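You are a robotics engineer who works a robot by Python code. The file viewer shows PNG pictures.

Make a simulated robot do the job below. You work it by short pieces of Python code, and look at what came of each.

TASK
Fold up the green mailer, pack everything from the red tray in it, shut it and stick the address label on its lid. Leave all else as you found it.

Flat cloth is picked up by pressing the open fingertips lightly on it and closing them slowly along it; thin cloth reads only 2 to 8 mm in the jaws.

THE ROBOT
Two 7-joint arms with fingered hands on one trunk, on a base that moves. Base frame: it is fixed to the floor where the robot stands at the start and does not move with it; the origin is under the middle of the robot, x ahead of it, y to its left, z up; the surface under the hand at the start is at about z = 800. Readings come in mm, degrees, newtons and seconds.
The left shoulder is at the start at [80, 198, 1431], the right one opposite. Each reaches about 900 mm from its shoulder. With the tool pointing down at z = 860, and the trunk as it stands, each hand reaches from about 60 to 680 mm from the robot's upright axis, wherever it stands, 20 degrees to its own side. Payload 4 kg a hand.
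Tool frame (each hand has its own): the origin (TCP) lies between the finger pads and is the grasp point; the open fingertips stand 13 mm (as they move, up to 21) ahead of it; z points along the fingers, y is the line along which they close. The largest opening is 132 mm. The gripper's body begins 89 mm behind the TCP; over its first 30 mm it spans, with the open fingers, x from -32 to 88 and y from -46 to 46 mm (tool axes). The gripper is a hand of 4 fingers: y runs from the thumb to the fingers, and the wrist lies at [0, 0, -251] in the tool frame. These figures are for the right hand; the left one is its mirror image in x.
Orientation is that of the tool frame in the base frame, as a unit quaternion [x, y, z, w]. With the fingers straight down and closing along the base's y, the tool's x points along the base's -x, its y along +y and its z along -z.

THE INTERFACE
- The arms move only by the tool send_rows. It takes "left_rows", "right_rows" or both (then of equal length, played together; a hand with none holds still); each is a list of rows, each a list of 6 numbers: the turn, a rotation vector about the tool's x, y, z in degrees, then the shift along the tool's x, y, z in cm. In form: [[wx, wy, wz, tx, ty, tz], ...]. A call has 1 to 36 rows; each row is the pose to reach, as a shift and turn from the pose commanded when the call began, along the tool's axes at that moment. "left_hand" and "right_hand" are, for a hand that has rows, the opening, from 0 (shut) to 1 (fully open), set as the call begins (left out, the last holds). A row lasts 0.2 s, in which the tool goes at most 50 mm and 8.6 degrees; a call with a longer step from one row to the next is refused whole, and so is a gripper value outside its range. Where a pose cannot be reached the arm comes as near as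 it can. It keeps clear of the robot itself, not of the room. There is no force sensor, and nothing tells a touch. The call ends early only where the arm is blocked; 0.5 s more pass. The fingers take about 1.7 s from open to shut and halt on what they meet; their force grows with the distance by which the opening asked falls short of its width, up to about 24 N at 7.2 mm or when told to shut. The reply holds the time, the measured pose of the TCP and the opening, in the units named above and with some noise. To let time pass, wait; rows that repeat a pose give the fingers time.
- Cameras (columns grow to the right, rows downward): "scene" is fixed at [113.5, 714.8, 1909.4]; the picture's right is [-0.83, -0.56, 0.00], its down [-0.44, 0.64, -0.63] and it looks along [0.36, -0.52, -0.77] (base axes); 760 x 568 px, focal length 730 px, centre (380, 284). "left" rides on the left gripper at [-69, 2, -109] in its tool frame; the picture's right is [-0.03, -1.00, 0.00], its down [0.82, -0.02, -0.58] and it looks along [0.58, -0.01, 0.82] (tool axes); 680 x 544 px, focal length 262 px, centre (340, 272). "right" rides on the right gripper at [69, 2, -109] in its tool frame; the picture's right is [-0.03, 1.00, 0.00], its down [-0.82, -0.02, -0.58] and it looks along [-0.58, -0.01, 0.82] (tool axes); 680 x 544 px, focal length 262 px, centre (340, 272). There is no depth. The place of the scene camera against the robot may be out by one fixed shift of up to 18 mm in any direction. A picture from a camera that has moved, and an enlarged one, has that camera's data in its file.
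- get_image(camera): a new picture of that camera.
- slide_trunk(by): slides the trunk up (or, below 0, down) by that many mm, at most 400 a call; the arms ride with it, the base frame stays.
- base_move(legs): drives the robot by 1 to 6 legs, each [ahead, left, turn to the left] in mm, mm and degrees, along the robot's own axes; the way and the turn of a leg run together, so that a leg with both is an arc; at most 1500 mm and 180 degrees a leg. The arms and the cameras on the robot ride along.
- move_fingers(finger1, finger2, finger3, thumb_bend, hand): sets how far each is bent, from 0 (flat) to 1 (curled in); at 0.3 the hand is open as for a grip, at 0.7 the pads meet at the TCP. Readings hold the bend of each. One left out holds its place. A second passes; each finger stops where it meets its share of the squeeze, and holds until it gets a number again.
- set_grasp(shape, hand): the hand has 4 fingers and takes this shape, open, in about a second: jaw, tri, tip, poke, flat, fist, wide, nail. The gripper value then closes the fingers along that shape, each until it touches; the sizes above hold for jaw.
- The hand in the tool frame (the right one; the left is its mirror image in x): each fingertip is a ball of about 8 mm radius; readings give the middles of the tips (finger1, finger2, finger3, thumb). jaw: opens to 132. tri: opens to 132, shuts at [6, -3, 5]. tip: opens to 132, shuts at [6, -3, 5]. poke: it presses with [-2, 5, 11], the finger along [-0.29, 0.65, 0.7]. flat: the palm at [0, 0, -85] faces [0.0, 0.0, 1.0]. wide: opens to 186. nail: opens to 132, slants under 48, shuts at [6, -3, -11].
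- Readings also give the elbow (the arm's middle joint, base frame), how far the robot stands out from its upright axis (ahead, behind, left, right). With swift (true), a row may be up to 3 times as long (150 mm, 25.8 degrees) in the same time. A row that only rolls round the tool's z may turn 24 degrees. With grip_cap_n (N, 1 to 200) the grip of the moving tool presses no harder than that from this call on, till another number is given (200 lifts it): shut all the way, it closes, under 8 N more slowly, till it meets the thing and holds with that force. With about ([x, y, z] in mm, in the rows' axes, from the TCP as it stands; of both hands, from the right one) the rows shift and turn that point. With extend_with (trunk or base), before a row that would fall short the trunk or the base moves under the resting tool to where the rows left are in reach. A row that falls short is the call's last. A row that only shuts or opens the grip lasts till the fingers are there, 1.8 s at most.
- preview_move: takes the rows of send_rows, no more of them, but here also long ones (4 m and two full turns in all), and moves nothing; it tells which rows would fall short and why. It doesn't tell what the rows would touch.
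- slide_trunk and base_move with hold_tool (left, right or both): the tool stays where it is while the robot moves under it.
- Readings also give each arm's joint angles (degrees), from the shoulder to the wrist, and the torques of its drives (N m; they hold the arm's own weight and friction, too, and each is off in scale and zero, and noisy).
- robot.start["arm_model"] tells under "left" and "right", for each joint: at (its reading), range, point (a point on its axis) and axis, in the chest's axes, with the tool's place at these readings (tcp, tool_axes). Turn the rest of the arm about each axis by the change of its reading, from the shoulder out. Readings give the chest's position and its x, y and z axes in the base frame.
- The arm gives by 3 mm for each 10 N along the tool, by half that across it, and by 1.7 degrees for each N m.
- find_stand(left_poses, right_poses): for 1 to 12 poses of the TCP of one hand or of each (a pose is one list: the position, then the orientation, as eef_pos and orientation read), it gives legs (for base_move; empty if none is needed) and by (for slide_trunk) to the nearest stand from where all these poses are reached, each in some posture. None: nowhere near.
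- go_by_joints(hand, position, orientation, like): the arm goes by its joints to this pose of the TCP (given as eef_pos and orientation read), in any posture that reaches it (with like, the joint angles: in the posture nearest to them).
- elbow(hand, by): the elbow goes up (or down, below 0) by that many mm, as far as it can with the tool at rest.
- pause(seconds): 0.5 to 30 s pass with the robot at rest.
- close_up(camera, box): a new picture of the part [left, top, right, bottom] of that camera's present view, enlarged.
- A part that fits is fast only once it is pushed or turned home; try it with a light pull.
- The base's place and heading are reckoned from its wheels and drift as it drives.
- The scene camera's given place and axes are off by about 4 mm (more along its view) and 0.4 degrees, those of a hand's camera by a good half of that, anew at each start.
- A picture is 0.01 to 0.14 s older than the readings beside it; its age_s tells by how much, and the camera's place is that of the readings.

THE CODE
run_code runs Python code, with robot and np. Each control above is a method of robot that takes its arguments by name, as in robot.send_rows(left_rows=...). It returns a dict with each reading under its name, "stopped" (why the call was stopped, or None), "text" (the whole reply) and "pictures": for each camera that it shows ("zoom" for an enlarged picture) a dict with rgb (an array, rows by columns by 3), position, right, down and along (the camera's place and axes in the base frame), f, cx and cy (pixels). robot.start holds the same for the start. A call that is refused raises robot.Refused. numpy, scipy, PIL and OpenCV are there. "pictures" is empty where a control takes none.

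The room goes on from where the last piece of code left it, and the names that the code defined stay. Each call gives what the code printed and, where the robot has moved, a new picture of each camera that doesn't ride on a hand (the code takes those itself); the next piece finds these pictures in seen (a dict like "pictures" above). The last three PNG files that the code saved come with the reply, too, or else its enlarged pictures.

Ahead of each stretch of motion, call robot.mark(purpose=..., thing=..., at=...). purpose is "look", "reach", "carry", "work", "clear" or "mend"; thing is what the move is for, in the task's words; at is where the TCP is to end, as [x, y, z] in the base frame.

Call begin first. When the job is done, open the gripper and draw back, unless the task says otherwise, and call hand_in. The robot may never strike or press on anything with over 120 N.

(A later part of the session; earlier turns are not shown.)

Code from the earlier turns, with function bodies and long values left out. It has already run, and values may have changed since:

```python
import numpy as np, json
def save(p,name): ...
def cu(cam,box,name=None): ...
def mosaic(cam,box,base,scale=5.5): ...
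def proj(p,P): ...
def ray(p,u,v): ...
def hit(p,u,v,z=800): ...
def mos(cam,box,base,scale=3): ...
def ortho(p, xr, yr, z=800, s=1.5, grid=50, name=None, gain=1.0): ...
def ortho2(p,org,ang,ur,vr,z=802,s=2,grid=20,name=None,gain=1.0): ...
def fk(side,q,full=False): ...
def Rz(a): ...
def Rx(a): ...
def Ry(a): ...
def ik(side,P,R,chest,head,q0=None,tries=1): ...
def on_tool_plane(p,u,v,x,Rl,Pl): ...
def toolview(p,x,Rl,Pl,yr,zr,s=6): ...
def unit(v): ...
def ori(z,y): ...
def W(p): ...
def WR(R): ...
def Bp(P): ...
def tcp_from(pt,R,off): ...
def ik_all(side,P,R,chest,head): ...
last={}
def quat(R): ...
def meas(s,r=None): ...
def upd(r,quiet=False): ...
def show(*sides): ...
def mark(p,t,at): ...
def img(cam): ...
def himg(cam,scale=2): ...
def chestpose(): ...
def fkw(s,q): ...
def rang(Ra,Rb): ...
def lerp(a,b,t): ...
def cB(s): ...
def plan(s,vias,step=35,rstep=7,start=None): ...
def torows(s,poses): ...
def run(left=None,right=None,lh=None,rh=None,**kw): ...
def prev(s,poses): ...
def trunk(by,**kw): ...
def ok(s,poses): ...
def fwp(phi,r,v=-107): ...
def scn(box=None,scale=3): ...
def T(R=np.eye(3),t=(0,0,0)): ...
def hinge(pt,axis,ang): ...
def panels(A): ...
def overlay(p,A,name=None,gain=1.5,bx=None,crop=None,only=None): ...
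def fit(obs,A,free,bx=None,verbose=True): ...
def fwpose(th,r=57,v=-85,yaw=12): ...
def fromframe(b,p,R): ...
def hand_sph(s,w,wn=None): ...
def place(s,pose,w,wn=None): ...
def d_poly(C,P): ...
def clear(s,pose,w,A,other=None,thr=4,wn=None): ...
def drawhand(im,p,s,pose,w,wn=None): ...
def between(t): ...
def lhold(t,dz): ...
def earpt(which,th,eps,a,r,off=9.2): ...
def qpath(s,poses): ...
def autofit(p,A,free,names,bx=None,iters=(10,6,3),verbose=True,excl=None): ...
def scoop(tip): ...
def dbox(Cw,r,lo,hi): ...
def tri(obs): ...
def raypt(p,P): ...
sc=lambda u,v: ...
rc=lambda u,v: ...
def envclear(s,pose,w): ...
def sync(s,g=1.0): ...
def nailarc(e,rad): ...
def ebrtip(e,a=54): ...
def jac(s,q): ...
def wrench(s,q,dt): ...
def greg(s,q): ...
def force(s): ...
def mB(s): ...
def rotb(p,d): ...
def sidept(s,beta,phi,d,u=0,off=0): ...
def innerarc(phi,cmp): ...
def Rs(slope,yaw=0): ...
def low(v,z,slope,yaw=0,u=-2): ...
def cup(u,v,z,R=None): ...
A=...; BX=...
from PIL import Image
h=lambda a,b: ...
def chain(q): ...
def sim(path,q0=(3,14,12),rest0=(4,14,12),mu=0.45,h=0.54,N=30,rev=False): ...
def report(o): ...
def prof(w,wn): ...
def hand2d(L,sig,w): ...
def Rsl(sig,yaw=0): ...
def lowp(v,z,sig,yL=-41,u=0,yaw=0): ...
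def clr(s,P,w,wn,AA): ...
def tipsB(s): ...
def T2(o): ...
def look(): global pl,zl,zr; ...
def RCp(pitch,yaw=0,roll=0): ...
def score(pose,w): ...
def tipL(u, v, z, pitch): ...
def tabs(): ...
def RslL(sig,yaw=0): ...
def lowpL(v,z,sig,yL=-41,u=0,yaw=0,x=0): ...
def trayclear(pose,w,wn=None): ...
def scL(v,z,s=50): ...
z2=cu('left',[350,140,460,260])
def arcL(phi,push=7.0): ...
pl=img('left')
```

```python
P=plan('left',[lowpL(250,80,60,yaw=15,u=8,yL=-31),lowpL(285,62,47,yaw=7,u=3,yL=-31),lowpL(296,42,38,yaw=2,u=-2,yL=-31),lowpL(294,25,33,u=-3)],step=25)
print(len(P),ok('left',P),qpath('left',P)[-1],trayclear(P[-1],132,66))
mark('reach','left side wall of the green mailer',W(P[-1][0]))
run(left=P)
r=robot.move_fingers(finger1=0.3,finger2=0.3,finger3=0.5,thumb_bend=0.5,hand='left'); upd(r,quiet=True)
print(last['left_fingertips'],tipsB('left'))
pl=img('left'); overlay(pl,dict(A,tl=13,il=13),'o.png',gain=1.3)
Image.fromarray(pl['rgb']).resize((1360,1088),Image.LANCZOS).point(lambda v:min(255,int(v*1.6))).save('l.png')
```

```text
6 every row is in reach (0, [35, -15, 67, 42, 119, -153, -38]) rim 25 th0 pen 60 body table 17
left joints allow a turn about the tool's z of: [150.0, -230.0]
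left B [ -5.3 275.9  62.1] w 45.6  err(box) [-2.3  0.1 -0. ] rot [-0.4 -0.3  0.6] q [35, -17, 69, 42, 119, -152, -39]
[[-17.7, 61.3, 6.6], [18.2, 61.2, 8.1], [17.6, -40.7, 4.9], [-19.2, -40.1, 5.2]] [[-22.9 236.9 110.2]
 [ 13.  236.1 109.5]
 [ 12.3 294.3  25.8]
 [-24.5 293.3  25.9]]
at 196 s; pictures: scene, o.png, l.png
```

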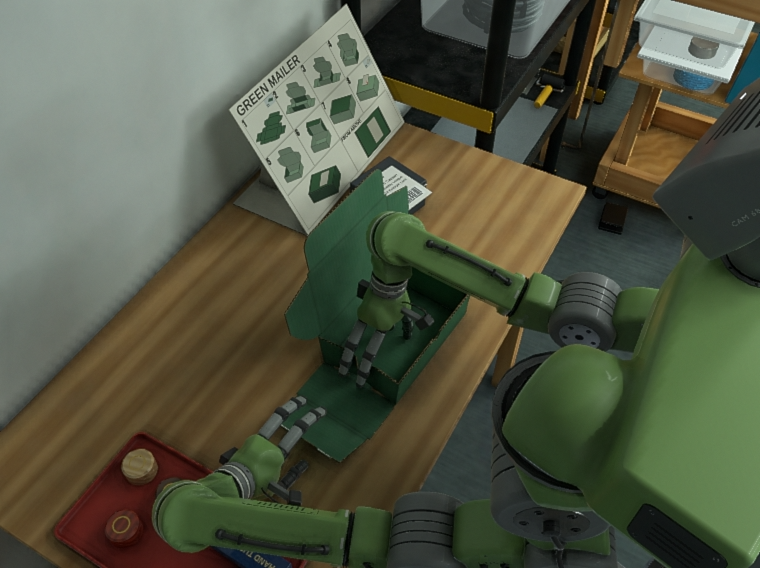

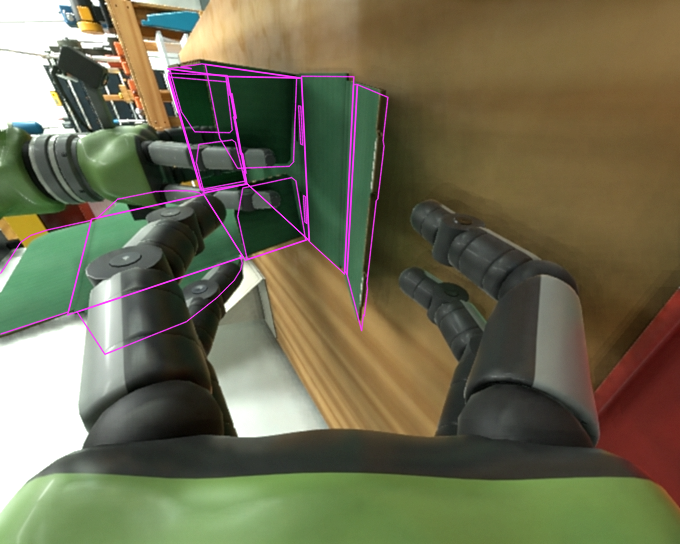

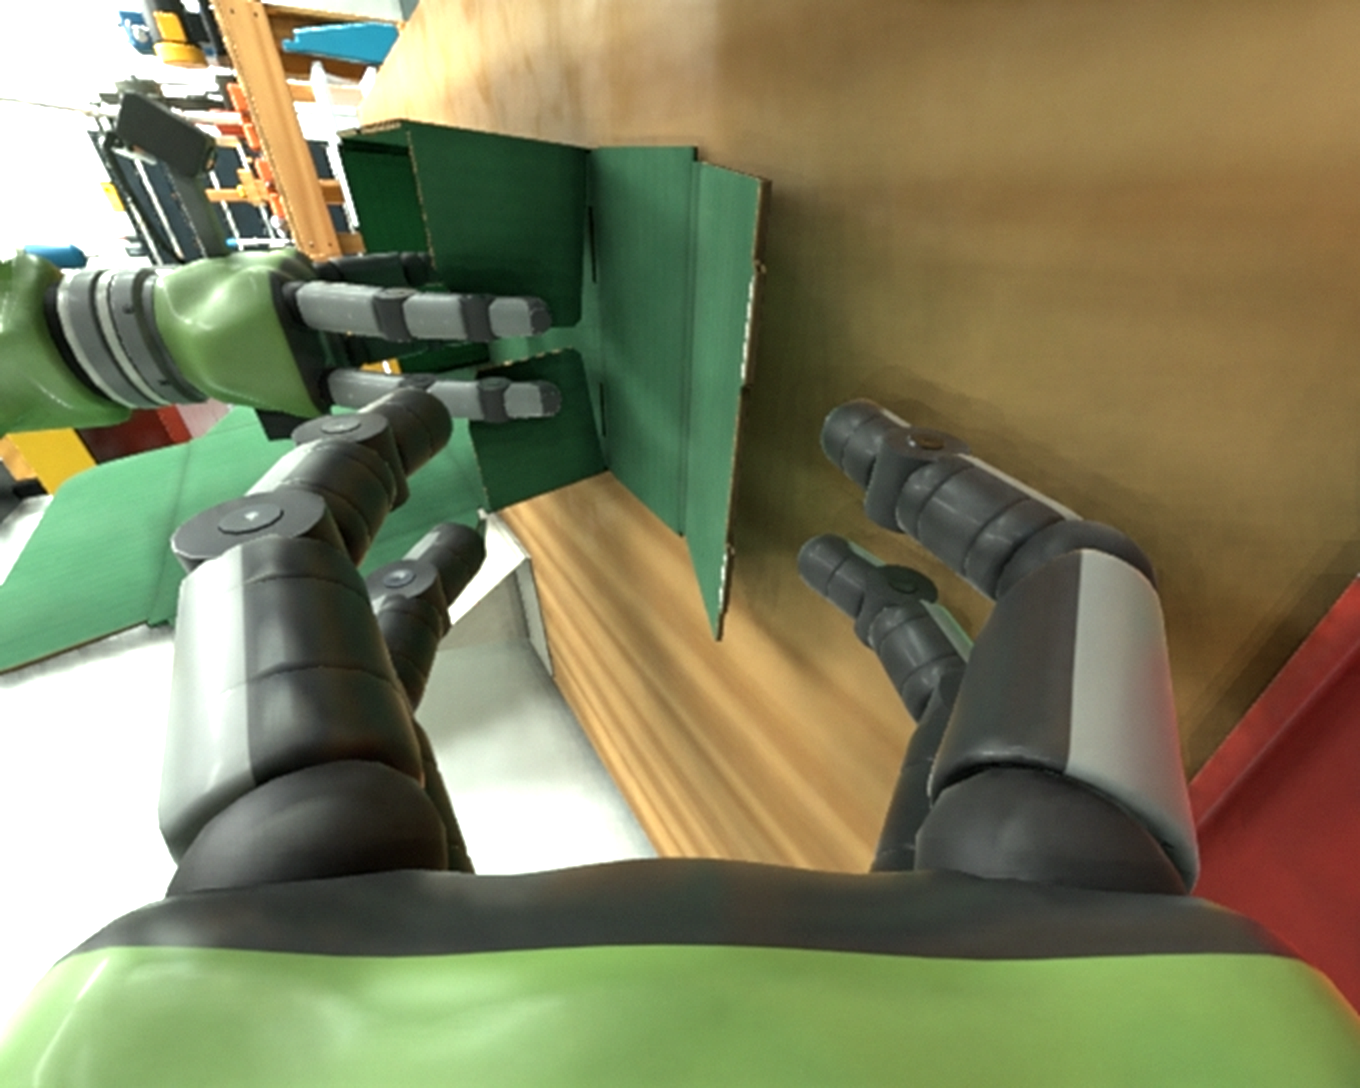

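```python
pr=img('right')
obs=[(pl,'sl',3,h(696,148)),(pl,'sl',2,h(681,534)),(pl,'sl',0,h(595,148)),(pl,'sl',1,h(610,473)),(pl,'il',11,h(765,181)),(pl,'il',2,h(719,639)),(pl,'il',0,h(702,163)),
     (pl,'f',2,h(406,122)),(pl,'b',2,h(489,512)),(pl,'efl',2,h(578,322)),(pl,'ebl',2,h(571,349)),(pl,'f',8,h(339,133))]
A2,B2=fit(obs,dict(A,tl=13,il=13),['il','f','b','efl','ebl','x','y','a'])
overlay(pr,A2,'o.png',gain=1.5,bx=B2)
print(tipsB('right'))
```

```text
{'il': 10.6, 'f': 86.4, 'b': 83.8, 'efl': 93.2, 'ebl': 94.5, 'x': 523.9, 'y': 39.8, 'a': -1.1} res [-0.3 -0.8 -0.6  0.6  0.1 -1.3  1.  -0.5  0.6  0.3 -0.5  1.  -0.2 -0.7
 -2.3  0.4 -1.1  0.9 -0.7  1.2  0.2 -0.6 -3.1 -0.3]
[[-17.4 124.8  42.4]
 [ 18.6 124.8  43.3]
 [ 19.  -18.6  11. ]
 [-17.  -18.8  10.6]]
at 196 s; pictures: o.png
```

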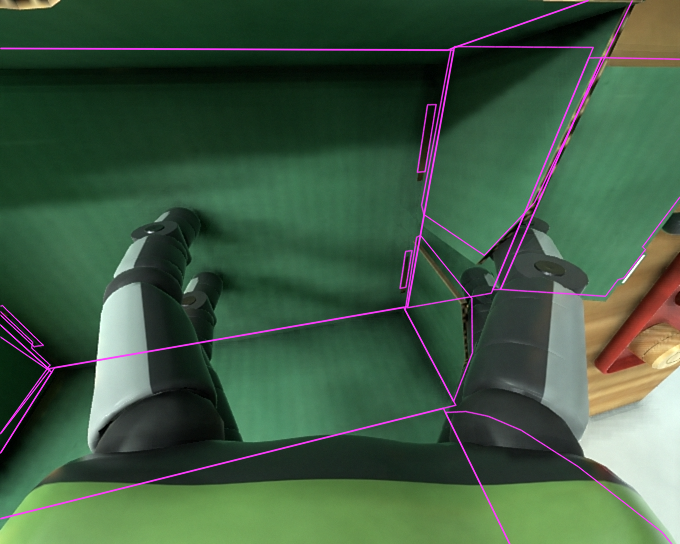

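```python
Image.fromarray(pr['rgb']).resize((1360,1088),Image.LANCZOS).point(lambda v:min(255,int(v*2.0))).save('r.png')
```

```text
at 196 s; pictures: r.png
```

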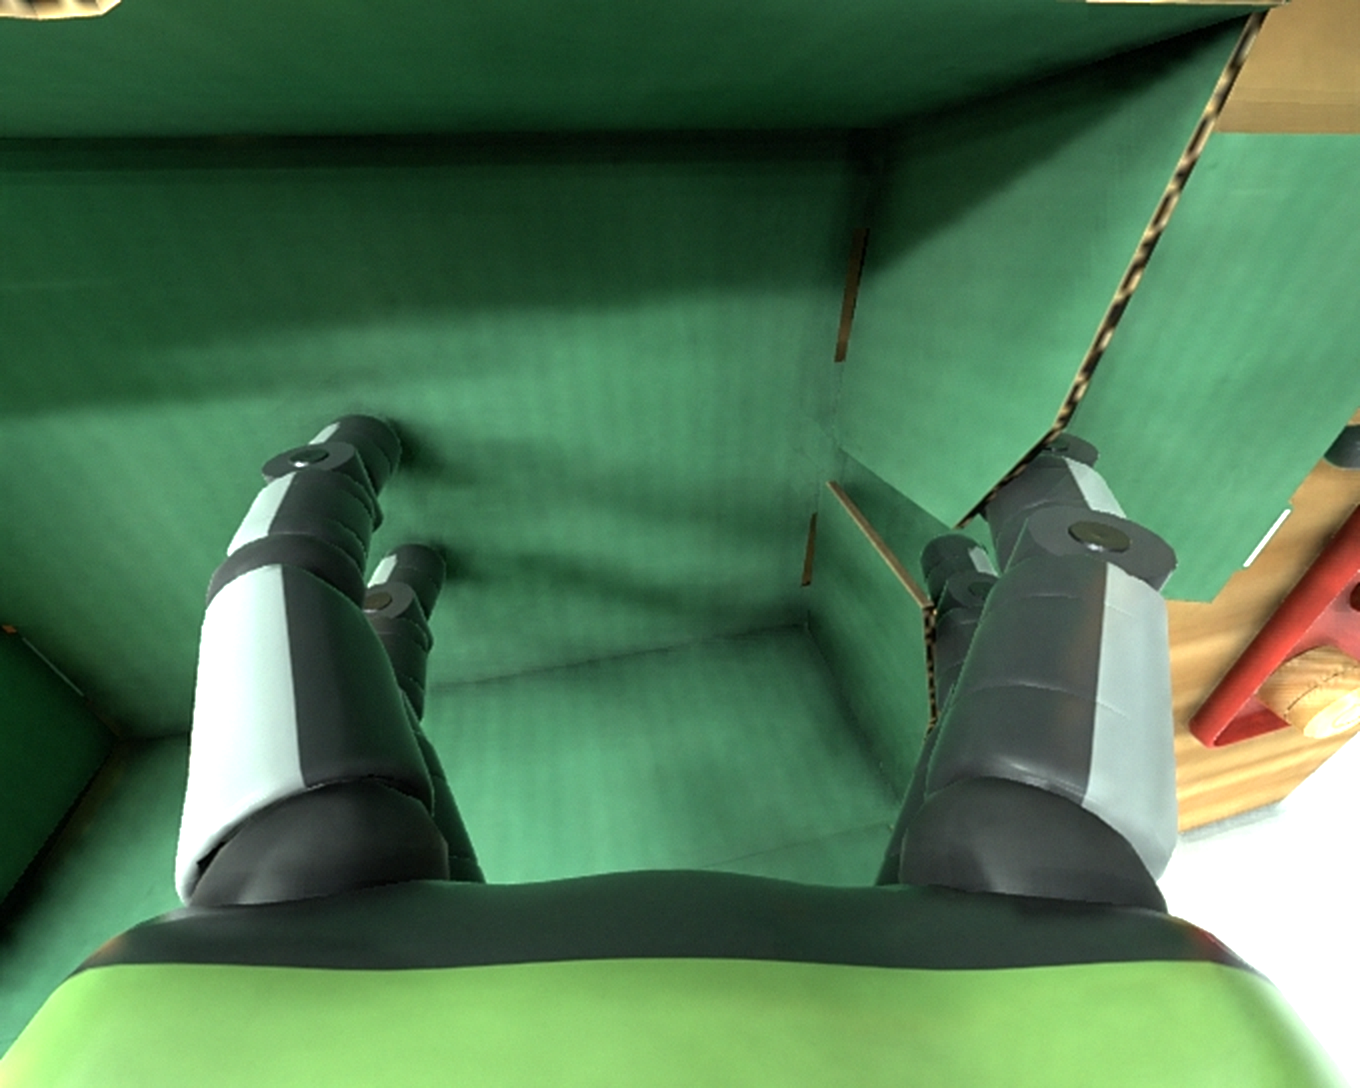

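```python
obsR=[(pr,'slotl-1',0,h(835,361)),(pr,'slotl-1',1,h(857,229)),(pr,'slotl1',0,h(812,514)),(pr,'slotl1',1,h(802,585)),(pr,'f',2,h(1272,0)),(pr,'efl',3,h(958,527)),(pr,'ebl',3,h(929,606)),(pr,'ebl',2,h(831,483)),(pr,'il',2,h(1212,601)),(pr,'floor',1,h(110,742))]
A3,B3=fit(obsR,A2,['f','efl','ebl','x','y','a'])
A2,B2=fit(obs+obsR,dict(A,tl=13,il=13),['il','f','b','efl','ebl','x','y','a'])
```

```text
{'f': 85.1, 'efl': 96.2, 'ebl': 96.8, 'x': 527.6, 'y': 40.4, 'a': -1.1} res [ 0.1 -0.7 -0.4 -0.3  0.1 -0.5 -0.3 -0.2  1.2 -0.2 -0.  -0.3  0.2  1.4
  0.4  0.4 -0.8 -0.3 -0.2  0.6]
{'il': 11.0, 'f': 86.1, 'b': 84.2, 'efl': 95.0, 'ebl': 97.0, 'x': 525.9, 'y': 39.8, 'a': -0.9} res [-0.4  0.4 -0.5  2.  -0.   0.1  1.2  1.1 -0.1  1.4 -1.   2.1 -0.3  0.5
 -2.3  1.4 -0.9  2.  -1.9  2.2 -0.3  0.4 -3.2  1.2 -0.4 -2.4 -1.1 -2.
 -0.2 -2.1 -0.5 -1.6  0.8 -0.9  0.1 -1.6 -0.1 -0.6 -0.3 -1.5 -0.1 -1.7
 -1.  -0.3]
at 196 s; pictures: none, as the robot has not moved
```

```python
BX['c']=np.array([526.2,40.0,800.]); BX['a']=-1.0; A.update(A2); A.update(tl=12,il=12)
print(cB('right')[0],tipsB('right').tolist(),tipsB('left').tolist())
lift=[lowpL(290,21,31,u=-2),lowpL(255,20,30,u=-1),lowpL(222,27,25),lowpL(187,30,20),lowpL(172,48,16),lowpL(165,54,15)]
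P=plan('left',[(p,R,15) for p,R in lift])
print(len(P),ok('left',P),qpath('left',P)[-1],[trayclear(p,132,66) for p in P[:4]])
pR,RR=cB('right')
mark('work','left side wall of the green mailer',W(P[-1][0]))
run(left=P,right=[(pR-np.array([0,0,1.]),RR),(pR-np.array([0,0,2.]),RR)])
print(tipsB('right').tolist(),tipsB('left').tolist())
pl=img('left'); pr=img('right'); AA=dict(A,sl=58)
overlay(pl,AA,'o2.png',gain=1.4); overlay(pr,AA,'o.png',gain=1.6)
```

```text
[ 1.60241966 60.74753079 26.25369891] [[-16.3, 132.8, 42.4], [19.7, 133.1, 43.3], [21.2, -10.3, 11.0], [-14.8, -10.8, 10.6]] [[-22.7, 244.9, 110.2], [13.2, 244.3, 109.5], [12.0, 302.5, 25.8], [-24.8, 301.3, 25.9]]
10 every row is in reach (0, [22, -20, 63, 48, 123, -131, -45]) ['rim 34 th0 pen 60 body table 13', 'rim 45 th0 pen 66 body table 13', 'rim 55 body pen 74 body table 12', 'rim 61 body pen 80 wrist table 14']
left joints allow a turn about the tool's z of: [140.0, -230.0]
right joints allow a turn about the tool's z of: [210.0, -160.0]
left B [ -2.1 160.3  95.7] w 95.7  err(box) [-2.1  1.1  0.8] rot [ 0.1 -0.6  0.3] q [22, -21, 63, 49, 122, -131, -46]
right B [ 2.9 59.5 31.5] w 131.5  err(box) [ 1.3 -1.3  7.2] rot [-1.6 -0.3 -0.1] q [-20, -11, 72, 42, 57, -126, -31]
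[[-16.0, 132.4, 42.3], [20.6, 133.8, 43.0], [21.2, -10.9, 11.2], [-14.8, -11.3, 10.7]] [[-21.0, 134.7, 165.4], [15.6, 136.3, 166.1], [16.5, 166.2, 53.9], [-20.3, 166.0, 58.8]]
at 198 s; pictures: scene, o2.png, o.png
```

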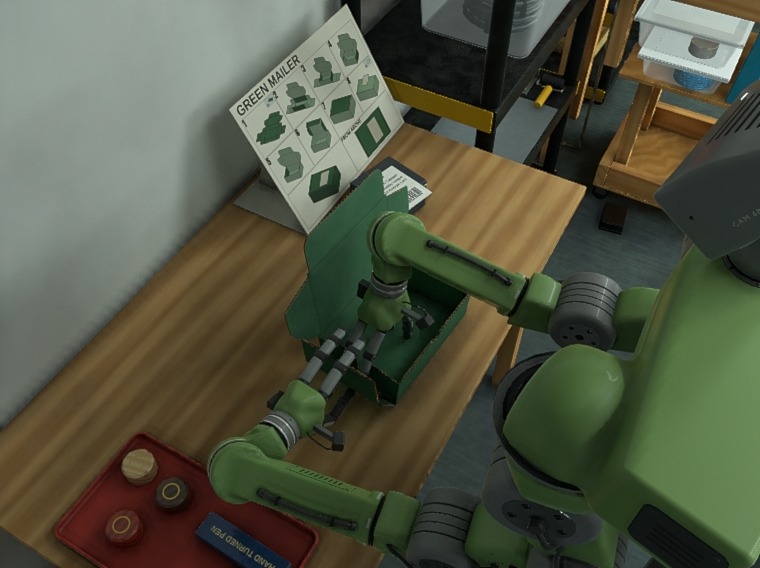

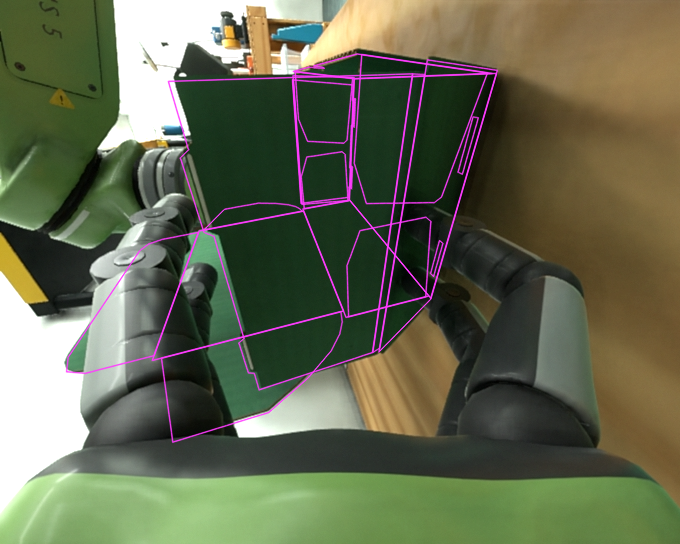

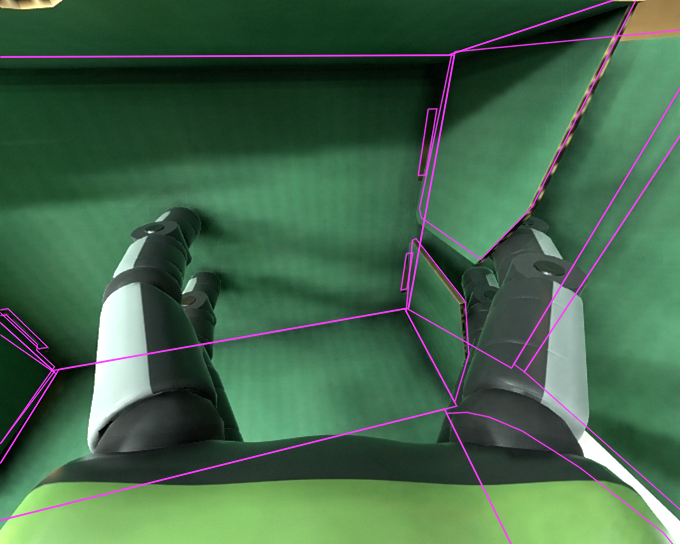

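```python
p,R=cB('right'); Lr=p+R@np.array([0,-74,5.]); print(Lr)
PR=[lowp(v,1.5,s,yL=-74,u=Lr[0]) for v,s in [(-10.5,73),(-11,70),(-12,66),(-13,61),(-14,56),(-15,51),(-16.5,47),(-18,44),(-18,44)]]
LL=[(163,55),(159,58),(154,61),(148,64),(143,66),(139,67),(135.5,67),(132.5,67),(130.5,67)]
PL=[lowpL(v,z,14) for v,z in LL]
for pr_,pl_,(v,z) in zip(PR,PL,LL):
    r_=np.hypot(v-121.5,z-1.2); beta=np.degrees(np.arctan2(z-1.2,v-121.5)+np.arcsin(9.1/r_))
    pp=(pr_[0]+np.array([0,-1,8.]),pr_[1])
    print(round(beta),[x for x in clear('right',pp,132,dict(A,sl=beta),other=('left',pl_,132),thr=6) if 'floor' not in x and 'table' not in x])
print(ok('left',PL),ok('right',PR))
```

```text
[ 2.15344482 -9.84259286  1.5       ]
60 ['f12-efl 2', 'f21-ebl 3']
64 ['f12-efl 1', 'f22-ebl 2']
69 ['f1tip-efl 1', 'f22-ebl 1']
75 ['f1tip-efl 5', 'f2tip-ebl 3']
79 []
83 []
86 []
88 []
90 []
every row is in reach every row is in reach
at 198 s; pictures: scene
```

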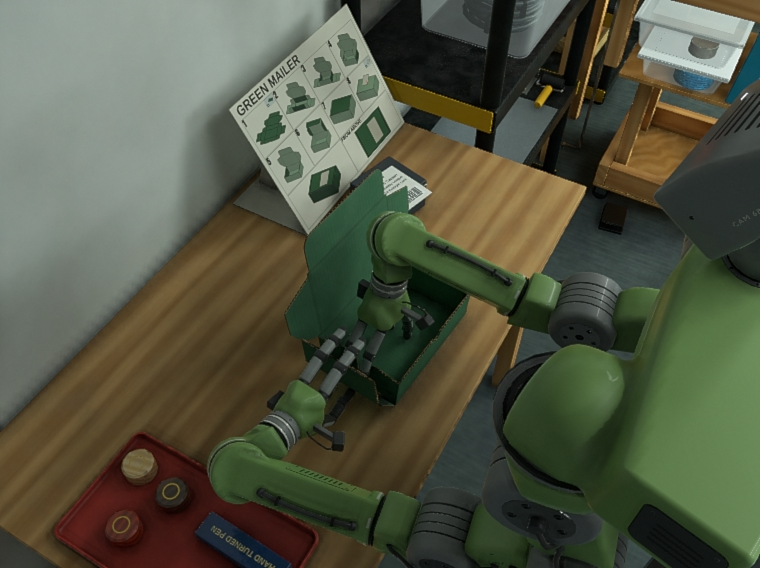

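```python
run(left=PL,right=PR)
print(tipsB('right').tolist(),tipsB('left').tolist())
pl=img('left'); pr=img('right'); AA=dict(A,sl=89,efl=90,ebl=90)
overlay(pl,AA,'o2.png',gain=1.4); overlay(pr,AA,'o.png',gain=1.6)
```

```text
left joints allow a turn about the tool's z of: [140.0, -230.0]
right joints allow a turn about the tool's z of: [230.0, -150.0]
left B [ -1.4 124.8 108.2] w 93.5  err(box) [-1.4 -0.6  0.2] rot [ 0.1 -0.3  0.4] q [18, -22, 62, 53, 120, -125, -46]
right B [ 2.7 27.8 66. ] w 130.4  err(box) [ 0.6 -2.1  7.8] rot [-1.6 -0.6 -0.6] q [0, -13, 74, 39, 90, -126, -44]
[[-15.5, 84.2, 113.8], [21.1, 83.8, 114.5], [20.8, -18.5, 11.4], [-15.6, -18.4, 10.8]] [[-19.9, 100.4, 178.4], [16.7, 102.1, 179.0], [16.6, 128.4, 69.0], [-19.6, 130.4, 72.8]]
at 201 s; pictures: scene, o2.png, o.png
```

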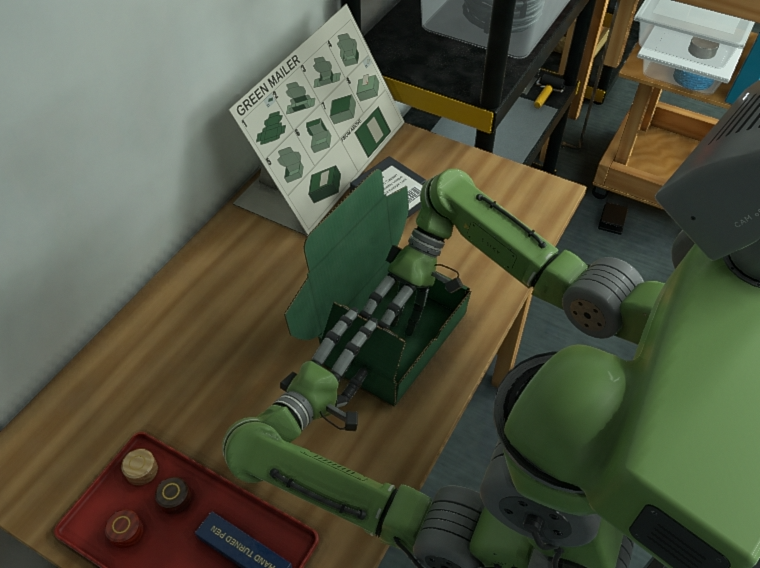

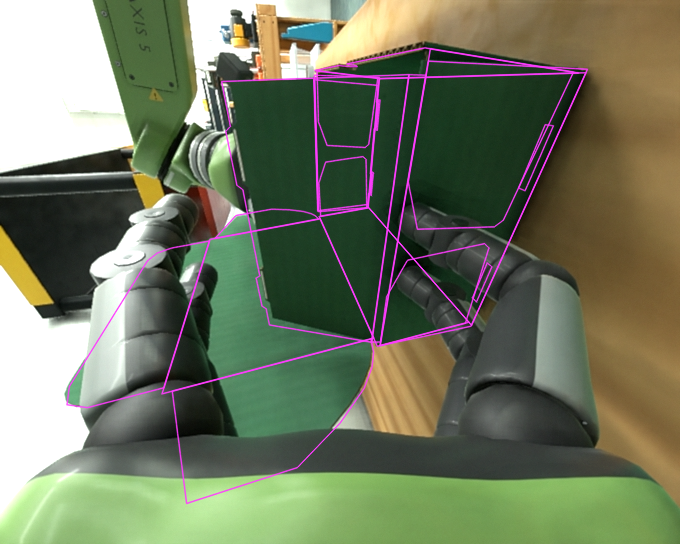

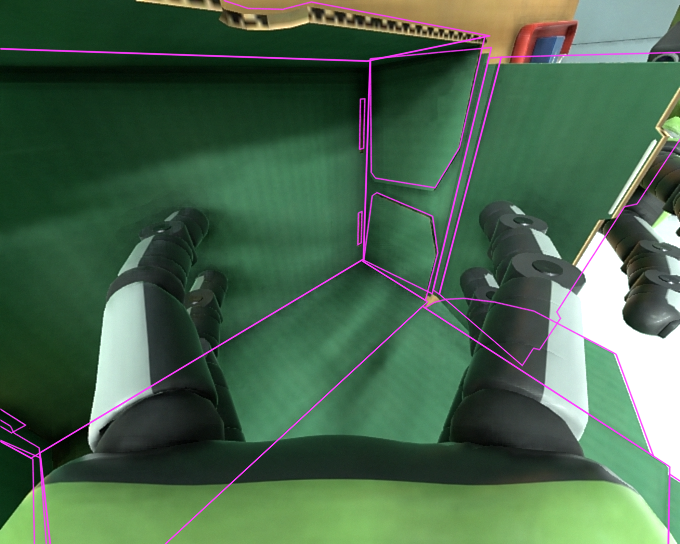

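```python
A.update(sl=90,efl=90,ebl=90)
mark('work','left inner wall of the green mailer',W(lowpL(130.5,34,90,yL=-12)[0]))
r=robot.move_fingers(finger1=0.95,finger2=0.95,hand='right'); upd(r,quiet=True)
print(last['right_fingertips'])
PL=[lowpL(130.3,z,14,yL=y) for z,y in [(64,-41),(61,-41),(60,-40),(60,-38),(60,-36),(60,-34),(60,-32),(60,-30.5)]]
run(left=PL,lh=44/186)
print(last['right_fingertips'],tipsB('right').tolist()); print(last['left_fingertips'],tipsB('left').tolist())
pl=img('left'); pr=img('right')
overlay(pl,A,'o2.png',gain=1.6); overlay(pr,A,'o.png',gain=1.6)
```

```text
[[18.4, 23.8, 10.4], [-17.5, 24.2, 10.4], [-18.1, -71.2, 5.9], [18.6, -71.2, 6.8]]
left joints allow a turn about the tool's z of: [130.0, -240.0]
left B [ -0.9 128.5  91.7] w 43.8  err(box) [-0.9  0.7  0.9] rot [-0.  -0.3  0.2] q [18, -21, 60, 52, 119, -124, -49]
[[17.5, 18.1, 10.4], [-17.7, 17.5, 9.1], [-18.1, -71.2, 5.9], [18.6, -71.2, 6.8]] [[-14.4, 48.3, 71.6], [20.7, 46.6, 72.4], [21.0, -18.8, 12.5], [-15.7, -17.8, 11.5]]
[[-18.2, 29.7, 5.5], [17.9, 29.5, 4.5], [18.5, -28.8, 4.5], [-18.9, -29.8, 5.1]] [[-19.2, 115.9, 119.1], [16.9, 117.1, 119.3], [17.7, 131.2, 62.8], [-19.7, 130.7, 61.4]]
at 204 s; pictures: scene, o2.png, o.png
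```

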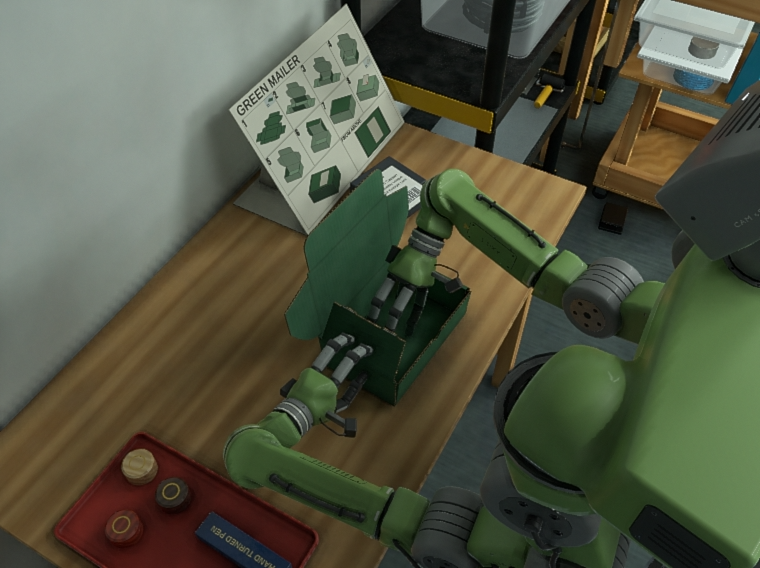

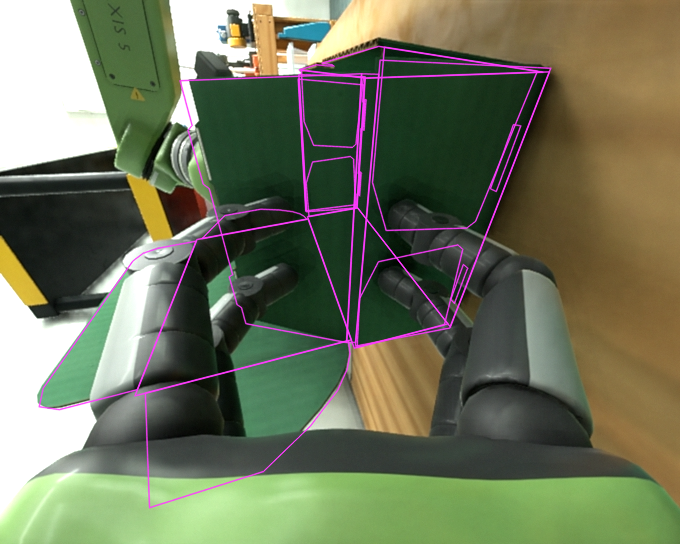

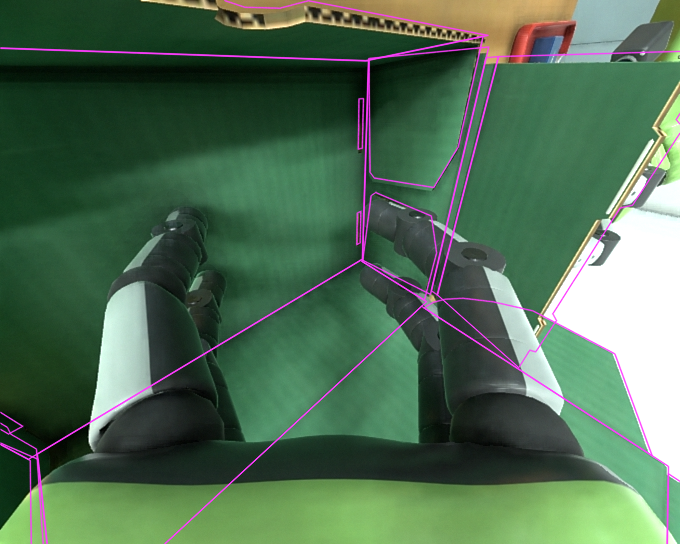

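```python
r=robot.move_fingers(finger1=0.95,finger2=0.95,hand='right'); upd(r,quiet=True)
print(last['right_fingertips'],last['right_bend'],tipsB('right').tolist())
PL=[lowpL(130.3,z,s,yL=-30) for s,z in [(20,60),(27,60),(34,60),(41,60),(48,60),(55,60),(62,59),(69,58),(76,56),(82,53),(87,49),(90,45),(90,42)]]
print(ok('left',PL),qpath('left',PL)[-1])
for p in PL[::2]: print([x for x in clear('left',p,44,dict(A,tl=45,il=45),other=('right',mB('right'),0),thr=4) if 'HAND' in x or 'lid' in x or 'wl' in x])
pr=img('right'); overlay(pr,dict(A,tl=45,il=45),'o.png',gain=1.6)
```

```text
[[17.4, -11.8, -4.8], [-17.7, -12.0, -6.7], [-18.1, -71.2, 5.9], [18.6, -71.2, 6.8]] [0.8, 0.8, 0.31, 0.33] [[-14.5, 16.4, 61.5], [20.6, 14.5, 63.1], [21.0, -19.0, 12.6], [-15.6, -17.9, 11.6]]
every row is in reach (0, [-21, -12, 71, 50, 55, -141, -7])
[]
[]
[]
[]
['HAND f10-f11 13']
['HAND f10-f11 -0']
['HAND f10-f12 -3']
at 206 s; pictures: scene, o.png
```

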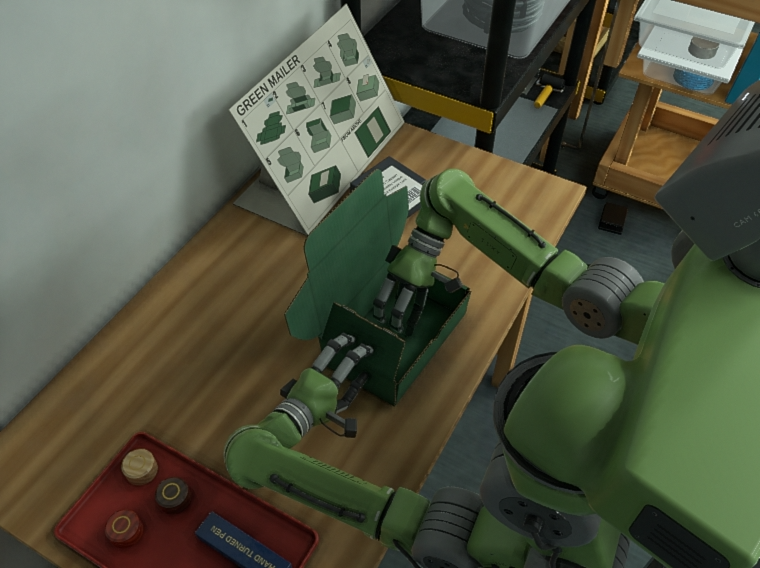

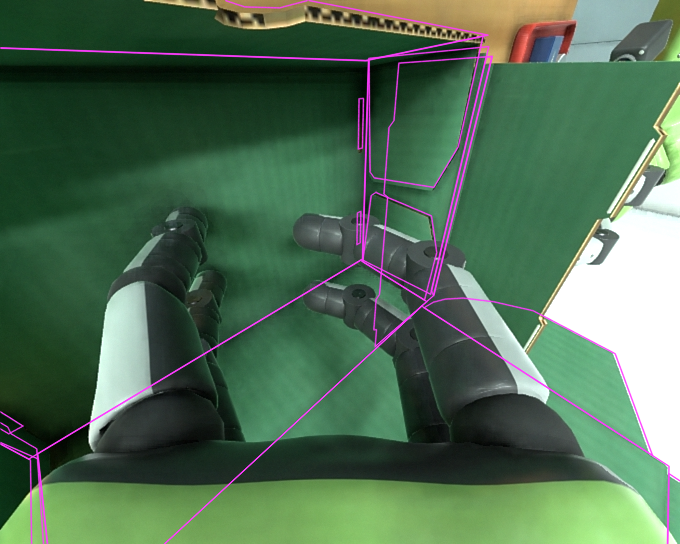

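```python
p,R=cB('right'); Lr=p+R@np.array([0,-74,5.])
PR=[lowp(Lr[1]-0.35*i,1.5,44-2.25*i,yL=-74,u=Lr[0]) for i in (1,2,3,4)]
print(ok('right',PR))
run(left=PL[:9],right=PR)
print(last['left_fingertips'],tipsB('left').tolist())
pl=img('left'); pr=img('right'); AA=dict(A,tl=58,il=52)
overlay(pl,AA,'o2.png',gain=1.6); overlay(pr,AA,'o.png',gain=1.6)
```

```text
every row is in reach
left joints allow a turn about the tool's z of: [180.0, -190.0]
right joints allow a turn about the tool's z of: [230.0, -140.0]
left B [-1.3 99.4 67.6] w 44.4  err(box) [-1.3 -3.  -0.5] rot [-0.1 -0.3  0.5] q [-13, -20, 76, 57, 65, -136, -13]
right B [ 3.9 15.3 72.8] w 44.8  err(box) [ 1.8 -3.7  7.8] rot [-1.6 -0.1 -0.1] q [5, -10, 71, 34, 100, -129, -48]
[[-18.1, 30.8, 5.8], [17.9, 29.5, 4.5], [18.1, -29.7, 5.5], [-18.9, -29.8, 5.1]] [[-19.2, 68.0, 69.4], [16.8, 69.8, 70.5], [16.6, 127.0, 55.1], [-20.4, 126.9, 55.3]]
at 208 s; pictures: scene, o2.png, o.png
```

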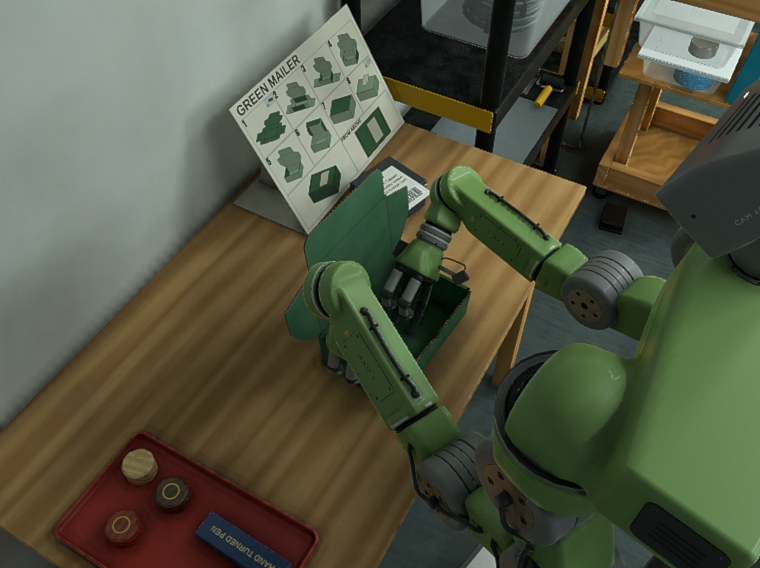

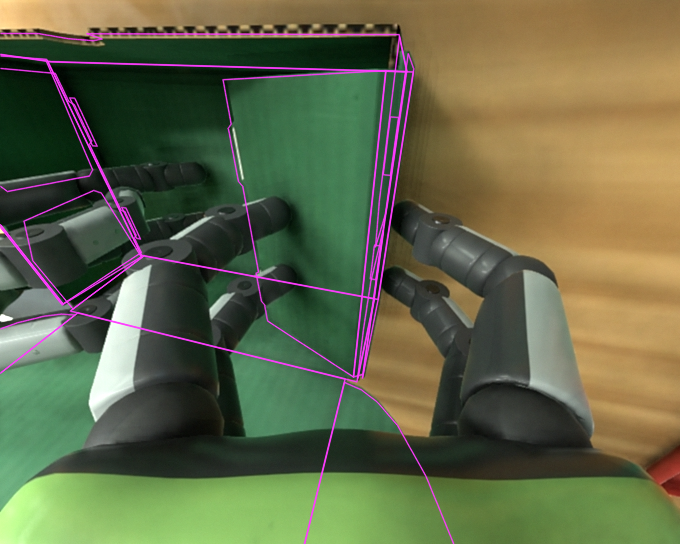

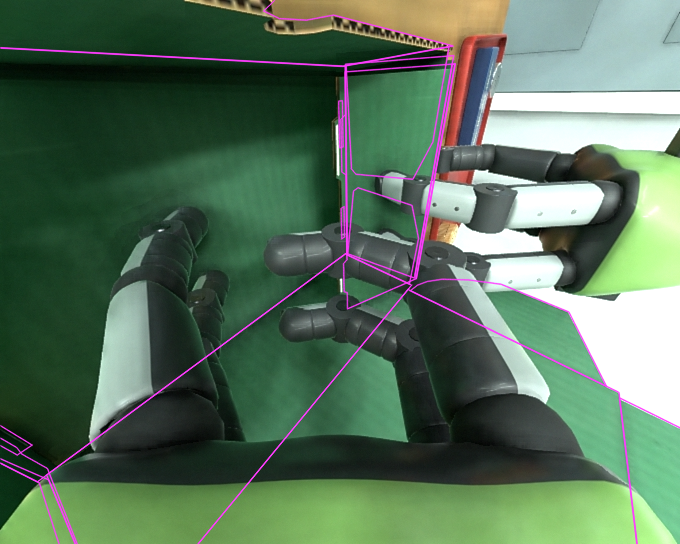

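```python
P=[lowpL(130,z,s,yL=-30) for s,z in [(81,53),(86,49),(90,45),(90,42)]]
run(left=P)
P=[lowpL(129.8,z,90,yL=y) for z,y in [(40,-27),(38,-23),(36,-20),(35,-18),(35,-17),(35,-17)]]
run(left=P,lh=18/186)
print(last['left_width'],last['left_fingertips'],tipsB('left').tolist())
pl=img('left'); pr=img('right'); AA=dict(A,tl=84,il=84)
overlay(pl,AA,'o2.png',gain=1.6)
zr=cu('right',[290,50,450,290]); Image.fromarray(zr['rgb']).point(lambda v:min(255,int(v*2.4))).save('z.png')
```

```text
left joints allow a turn about the tool's z of: [180.0, -190.0]
left B [-1.2 99.1 47.6] w 44.4  err(box) [-1.2 -0.9  0.6] rot [ 0.  -0.5  0.3] q [-21, -13, 73, 50, 54, -140, -7]
left joints allow a turn about the tool's z of: [180.0, -190.0]
left B [ -2.5 112.6  38.9] w 22.8  err(box) [-2.5 -0.2 -1.1] rot [ 0.  -0.5  0.4] q [-20, -15, 72, 51, 53, -139, -9]
22.8 [[-17.6, 13.5, 2.6], [18.2, 13.7, 3.2], [17.4, -15.9, 4.0], [-19.3, -16.8, 2.8]] [[-19.9, 98.9, 36.2], [15.9, 99.0, 35.8], [14.8, 128.6, 35.0], [-21.9, 129.2, 35.9]]
at 211 s; pictures: scene, o2.png, z.png
```

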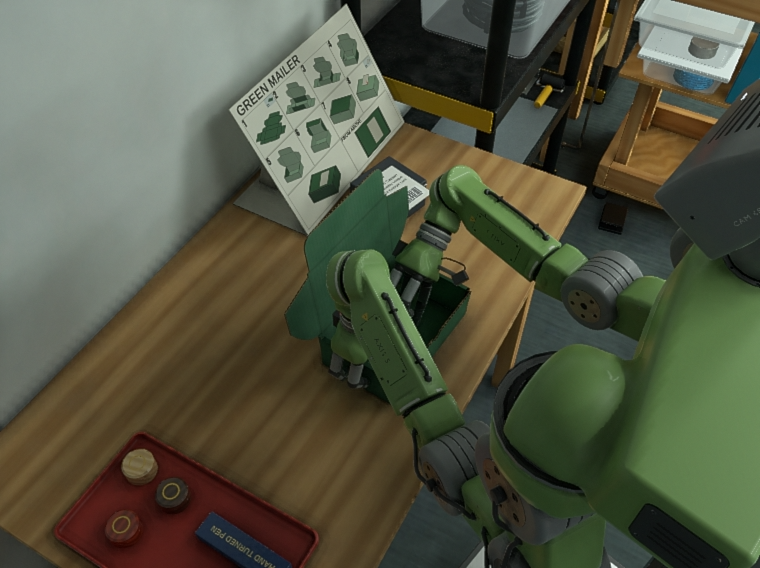

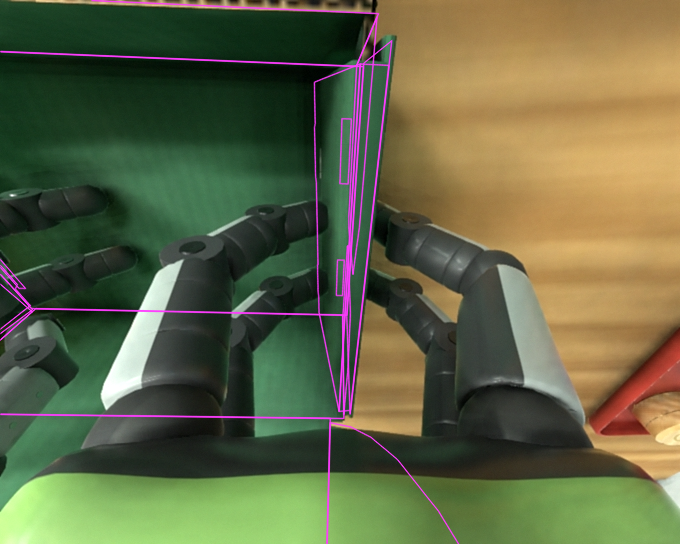

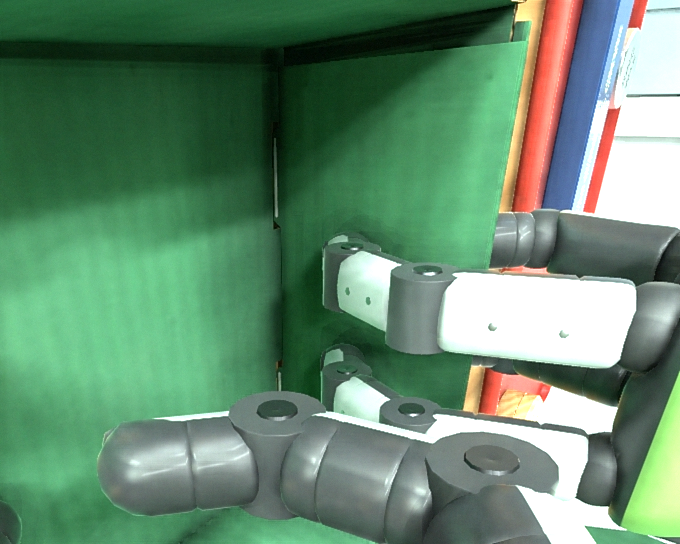

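```python
RL90=RslL(90)
run(left=[(np.array([0,v,40.]),RL90) for v in (114.5,116,117,117.5,117.5)],lh=0.0)
print(last['left_width'],last['left_fingertips'],tipsB('left').tolist())
zl=cu('left',[270,0,430,128]); Image.fromarray(zl['rgb']).point(lambda v:min(255,int(v*2.4))).save('z2.png')
zr=cu('right',[320,60,420,180]); Image.fromarray(zr['rgb']).point(lambda v:min(255,int(v*2.4))).save('z.png')
```

```text
left joints allow a turn about the tool's z of: [180.0, -190.0]
left B [ -1.3 116.5  38.7] w 16.2  err(box) [-1.3 -1.  -1.3] rot [ 0.  -0.5  0.3] q [-19, -15, 71, 53, 54, -140, -9]
16.2 [[-18.4, 9.5, 1.6], [18.0, 8.5, 2.3], [18.0, -10.3, 3.3], [-19.0, -11.5, 2.6]] [[-19.7, 106.9, 37.0], [16.7, 108.1, 36.5], [16.6, 126.9, 35.5], [-20.4, 127.9, 35.9]]
at 213 s; pictures: scene, z2.png, z.png
```

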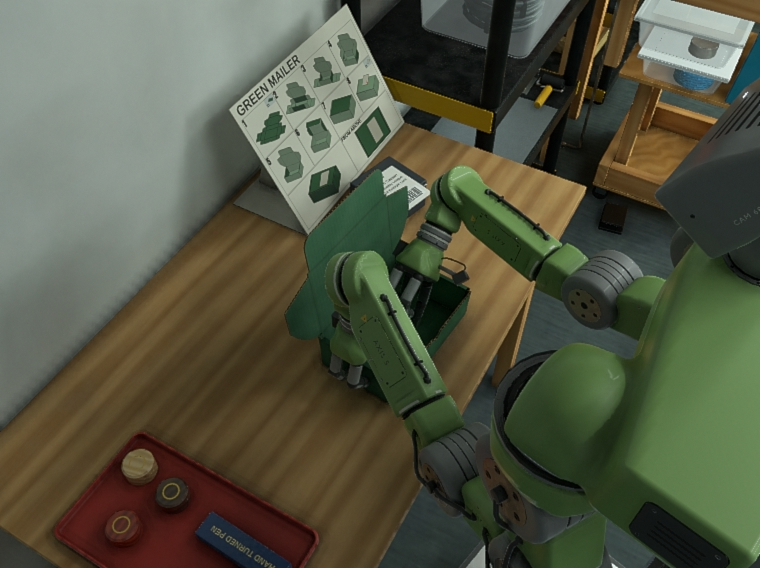

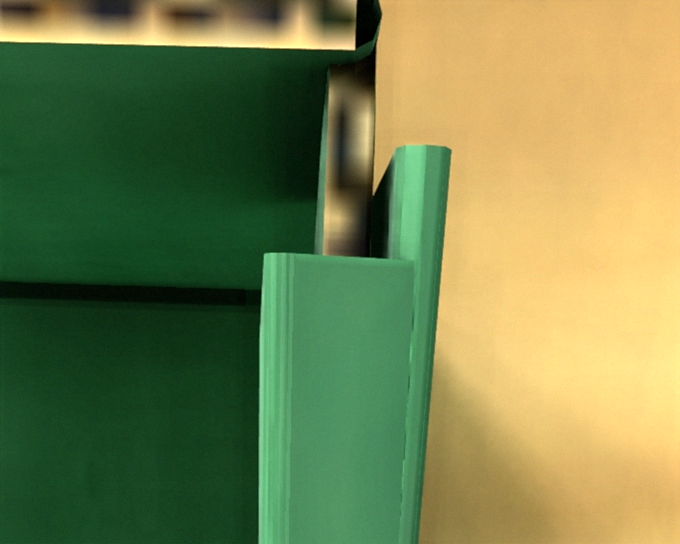

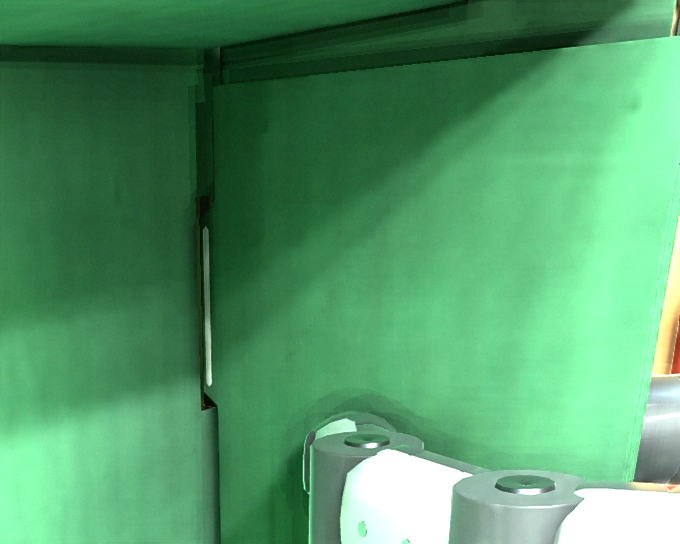

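```python
a=cu('right',[320,128,360,160])['rgb']; b=cu('right',[320,92,360,124])['rgb']
Image.fromarray(np.hstack([a,b])).point(lambda v:min(255,int(v*3))).save('z.png')
pr=img('right'); print(np.round(Bp(pr['position']),1))
```

```text
[-66.5 -72.2 138.3]
at 213 s; pictures: z.png
```

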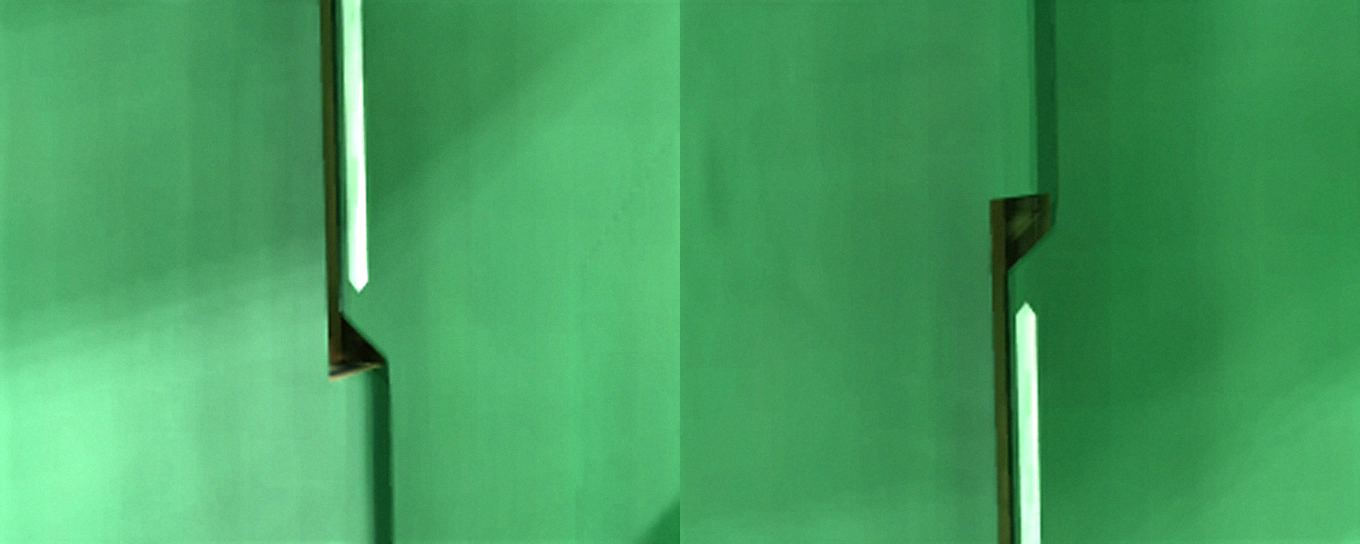

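```python
A.update(tl=75,il=105,f=84.5,b=85)
def RCr(pitch):
    s=np.radians(pitch); return ori(np.array([0,np.cos(s),-np.sin(s)]),np.array([1.,0,0]))
def tipR(u,v,z,pitch):
    R=RCr(pitch); return (np.array([u,v,z])-R@np.array([-18,0,5.]),R)
pl=img('left')
e1=Bp(hit(zl,289,256,z=879)); print(np.round(e1,1),mB('left')[0])
p0,R0=cB('right')
a1=(p0+np.array([0,-3,32.]),R0)
mid=lerp(a1,tipR(0,30,105,14),0.5); mid=(np.array([0,12,125.]),mid[1])
PR=plan('right',[(*a1,16),mid,tipR(0,30,106,14),(*tipR(0,85,98,10),25)],rstep=8)
print(len(PR),ok('right',PR),qpath('right',PR)[-1])
for p in PR+[tipR(-1,114,96,10),tipR(-1,114,86,10)]:
    print(np.round(p[0]),clear('right',p,80,A,other=('left',mB('left'),4),thr=7,wn=100 if p is PR[0] else None))
```

```text
[-75.2 113.6  79. ] [ -1.33331196 116.49447317  38.7       ]
16 every row is in reach (0, [2, -8, 80, 6, 119, -120, 27])
[ 2. 17. 81.] ['HAND f1tip-f10 15']
[ 2. 16. 96.] ['HAND f2tip-body 16']
[  2.  15. 102.] ['HAND f1tip-body 17']
[  1.  15. 106.] ['HAND f1tip-body 17']
[  1.  14. 111.] ['HAND f1tip-body 19']
[  1.  13. 116.] []
[  0.  13. 121.] []
[  0.  12. 125.] []
[  0.  15. 125.] []
[  0.  18. 125.] []
[  0.  21. 125.] []
[  0.  24. 125.] []
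[  0.  27. 125.] []
[  0.  35. 124.] []
[  0.  59. 120.] ['HAND thtip-body 10']
[  0.  83. 117.] ['HAND thtip-body 7']
[ -1. 112. 115.] ['HAND th1-cam 4']
[ -1. 112. 105.] ['f3tip-efl 3', 'f2tip-ebl 3', 'f2tip-sl 3', 'f2tip-tl -1', 'f2tip-il -1', 'HAND th1-cam 11']
at 213 s; pictures: scene
```

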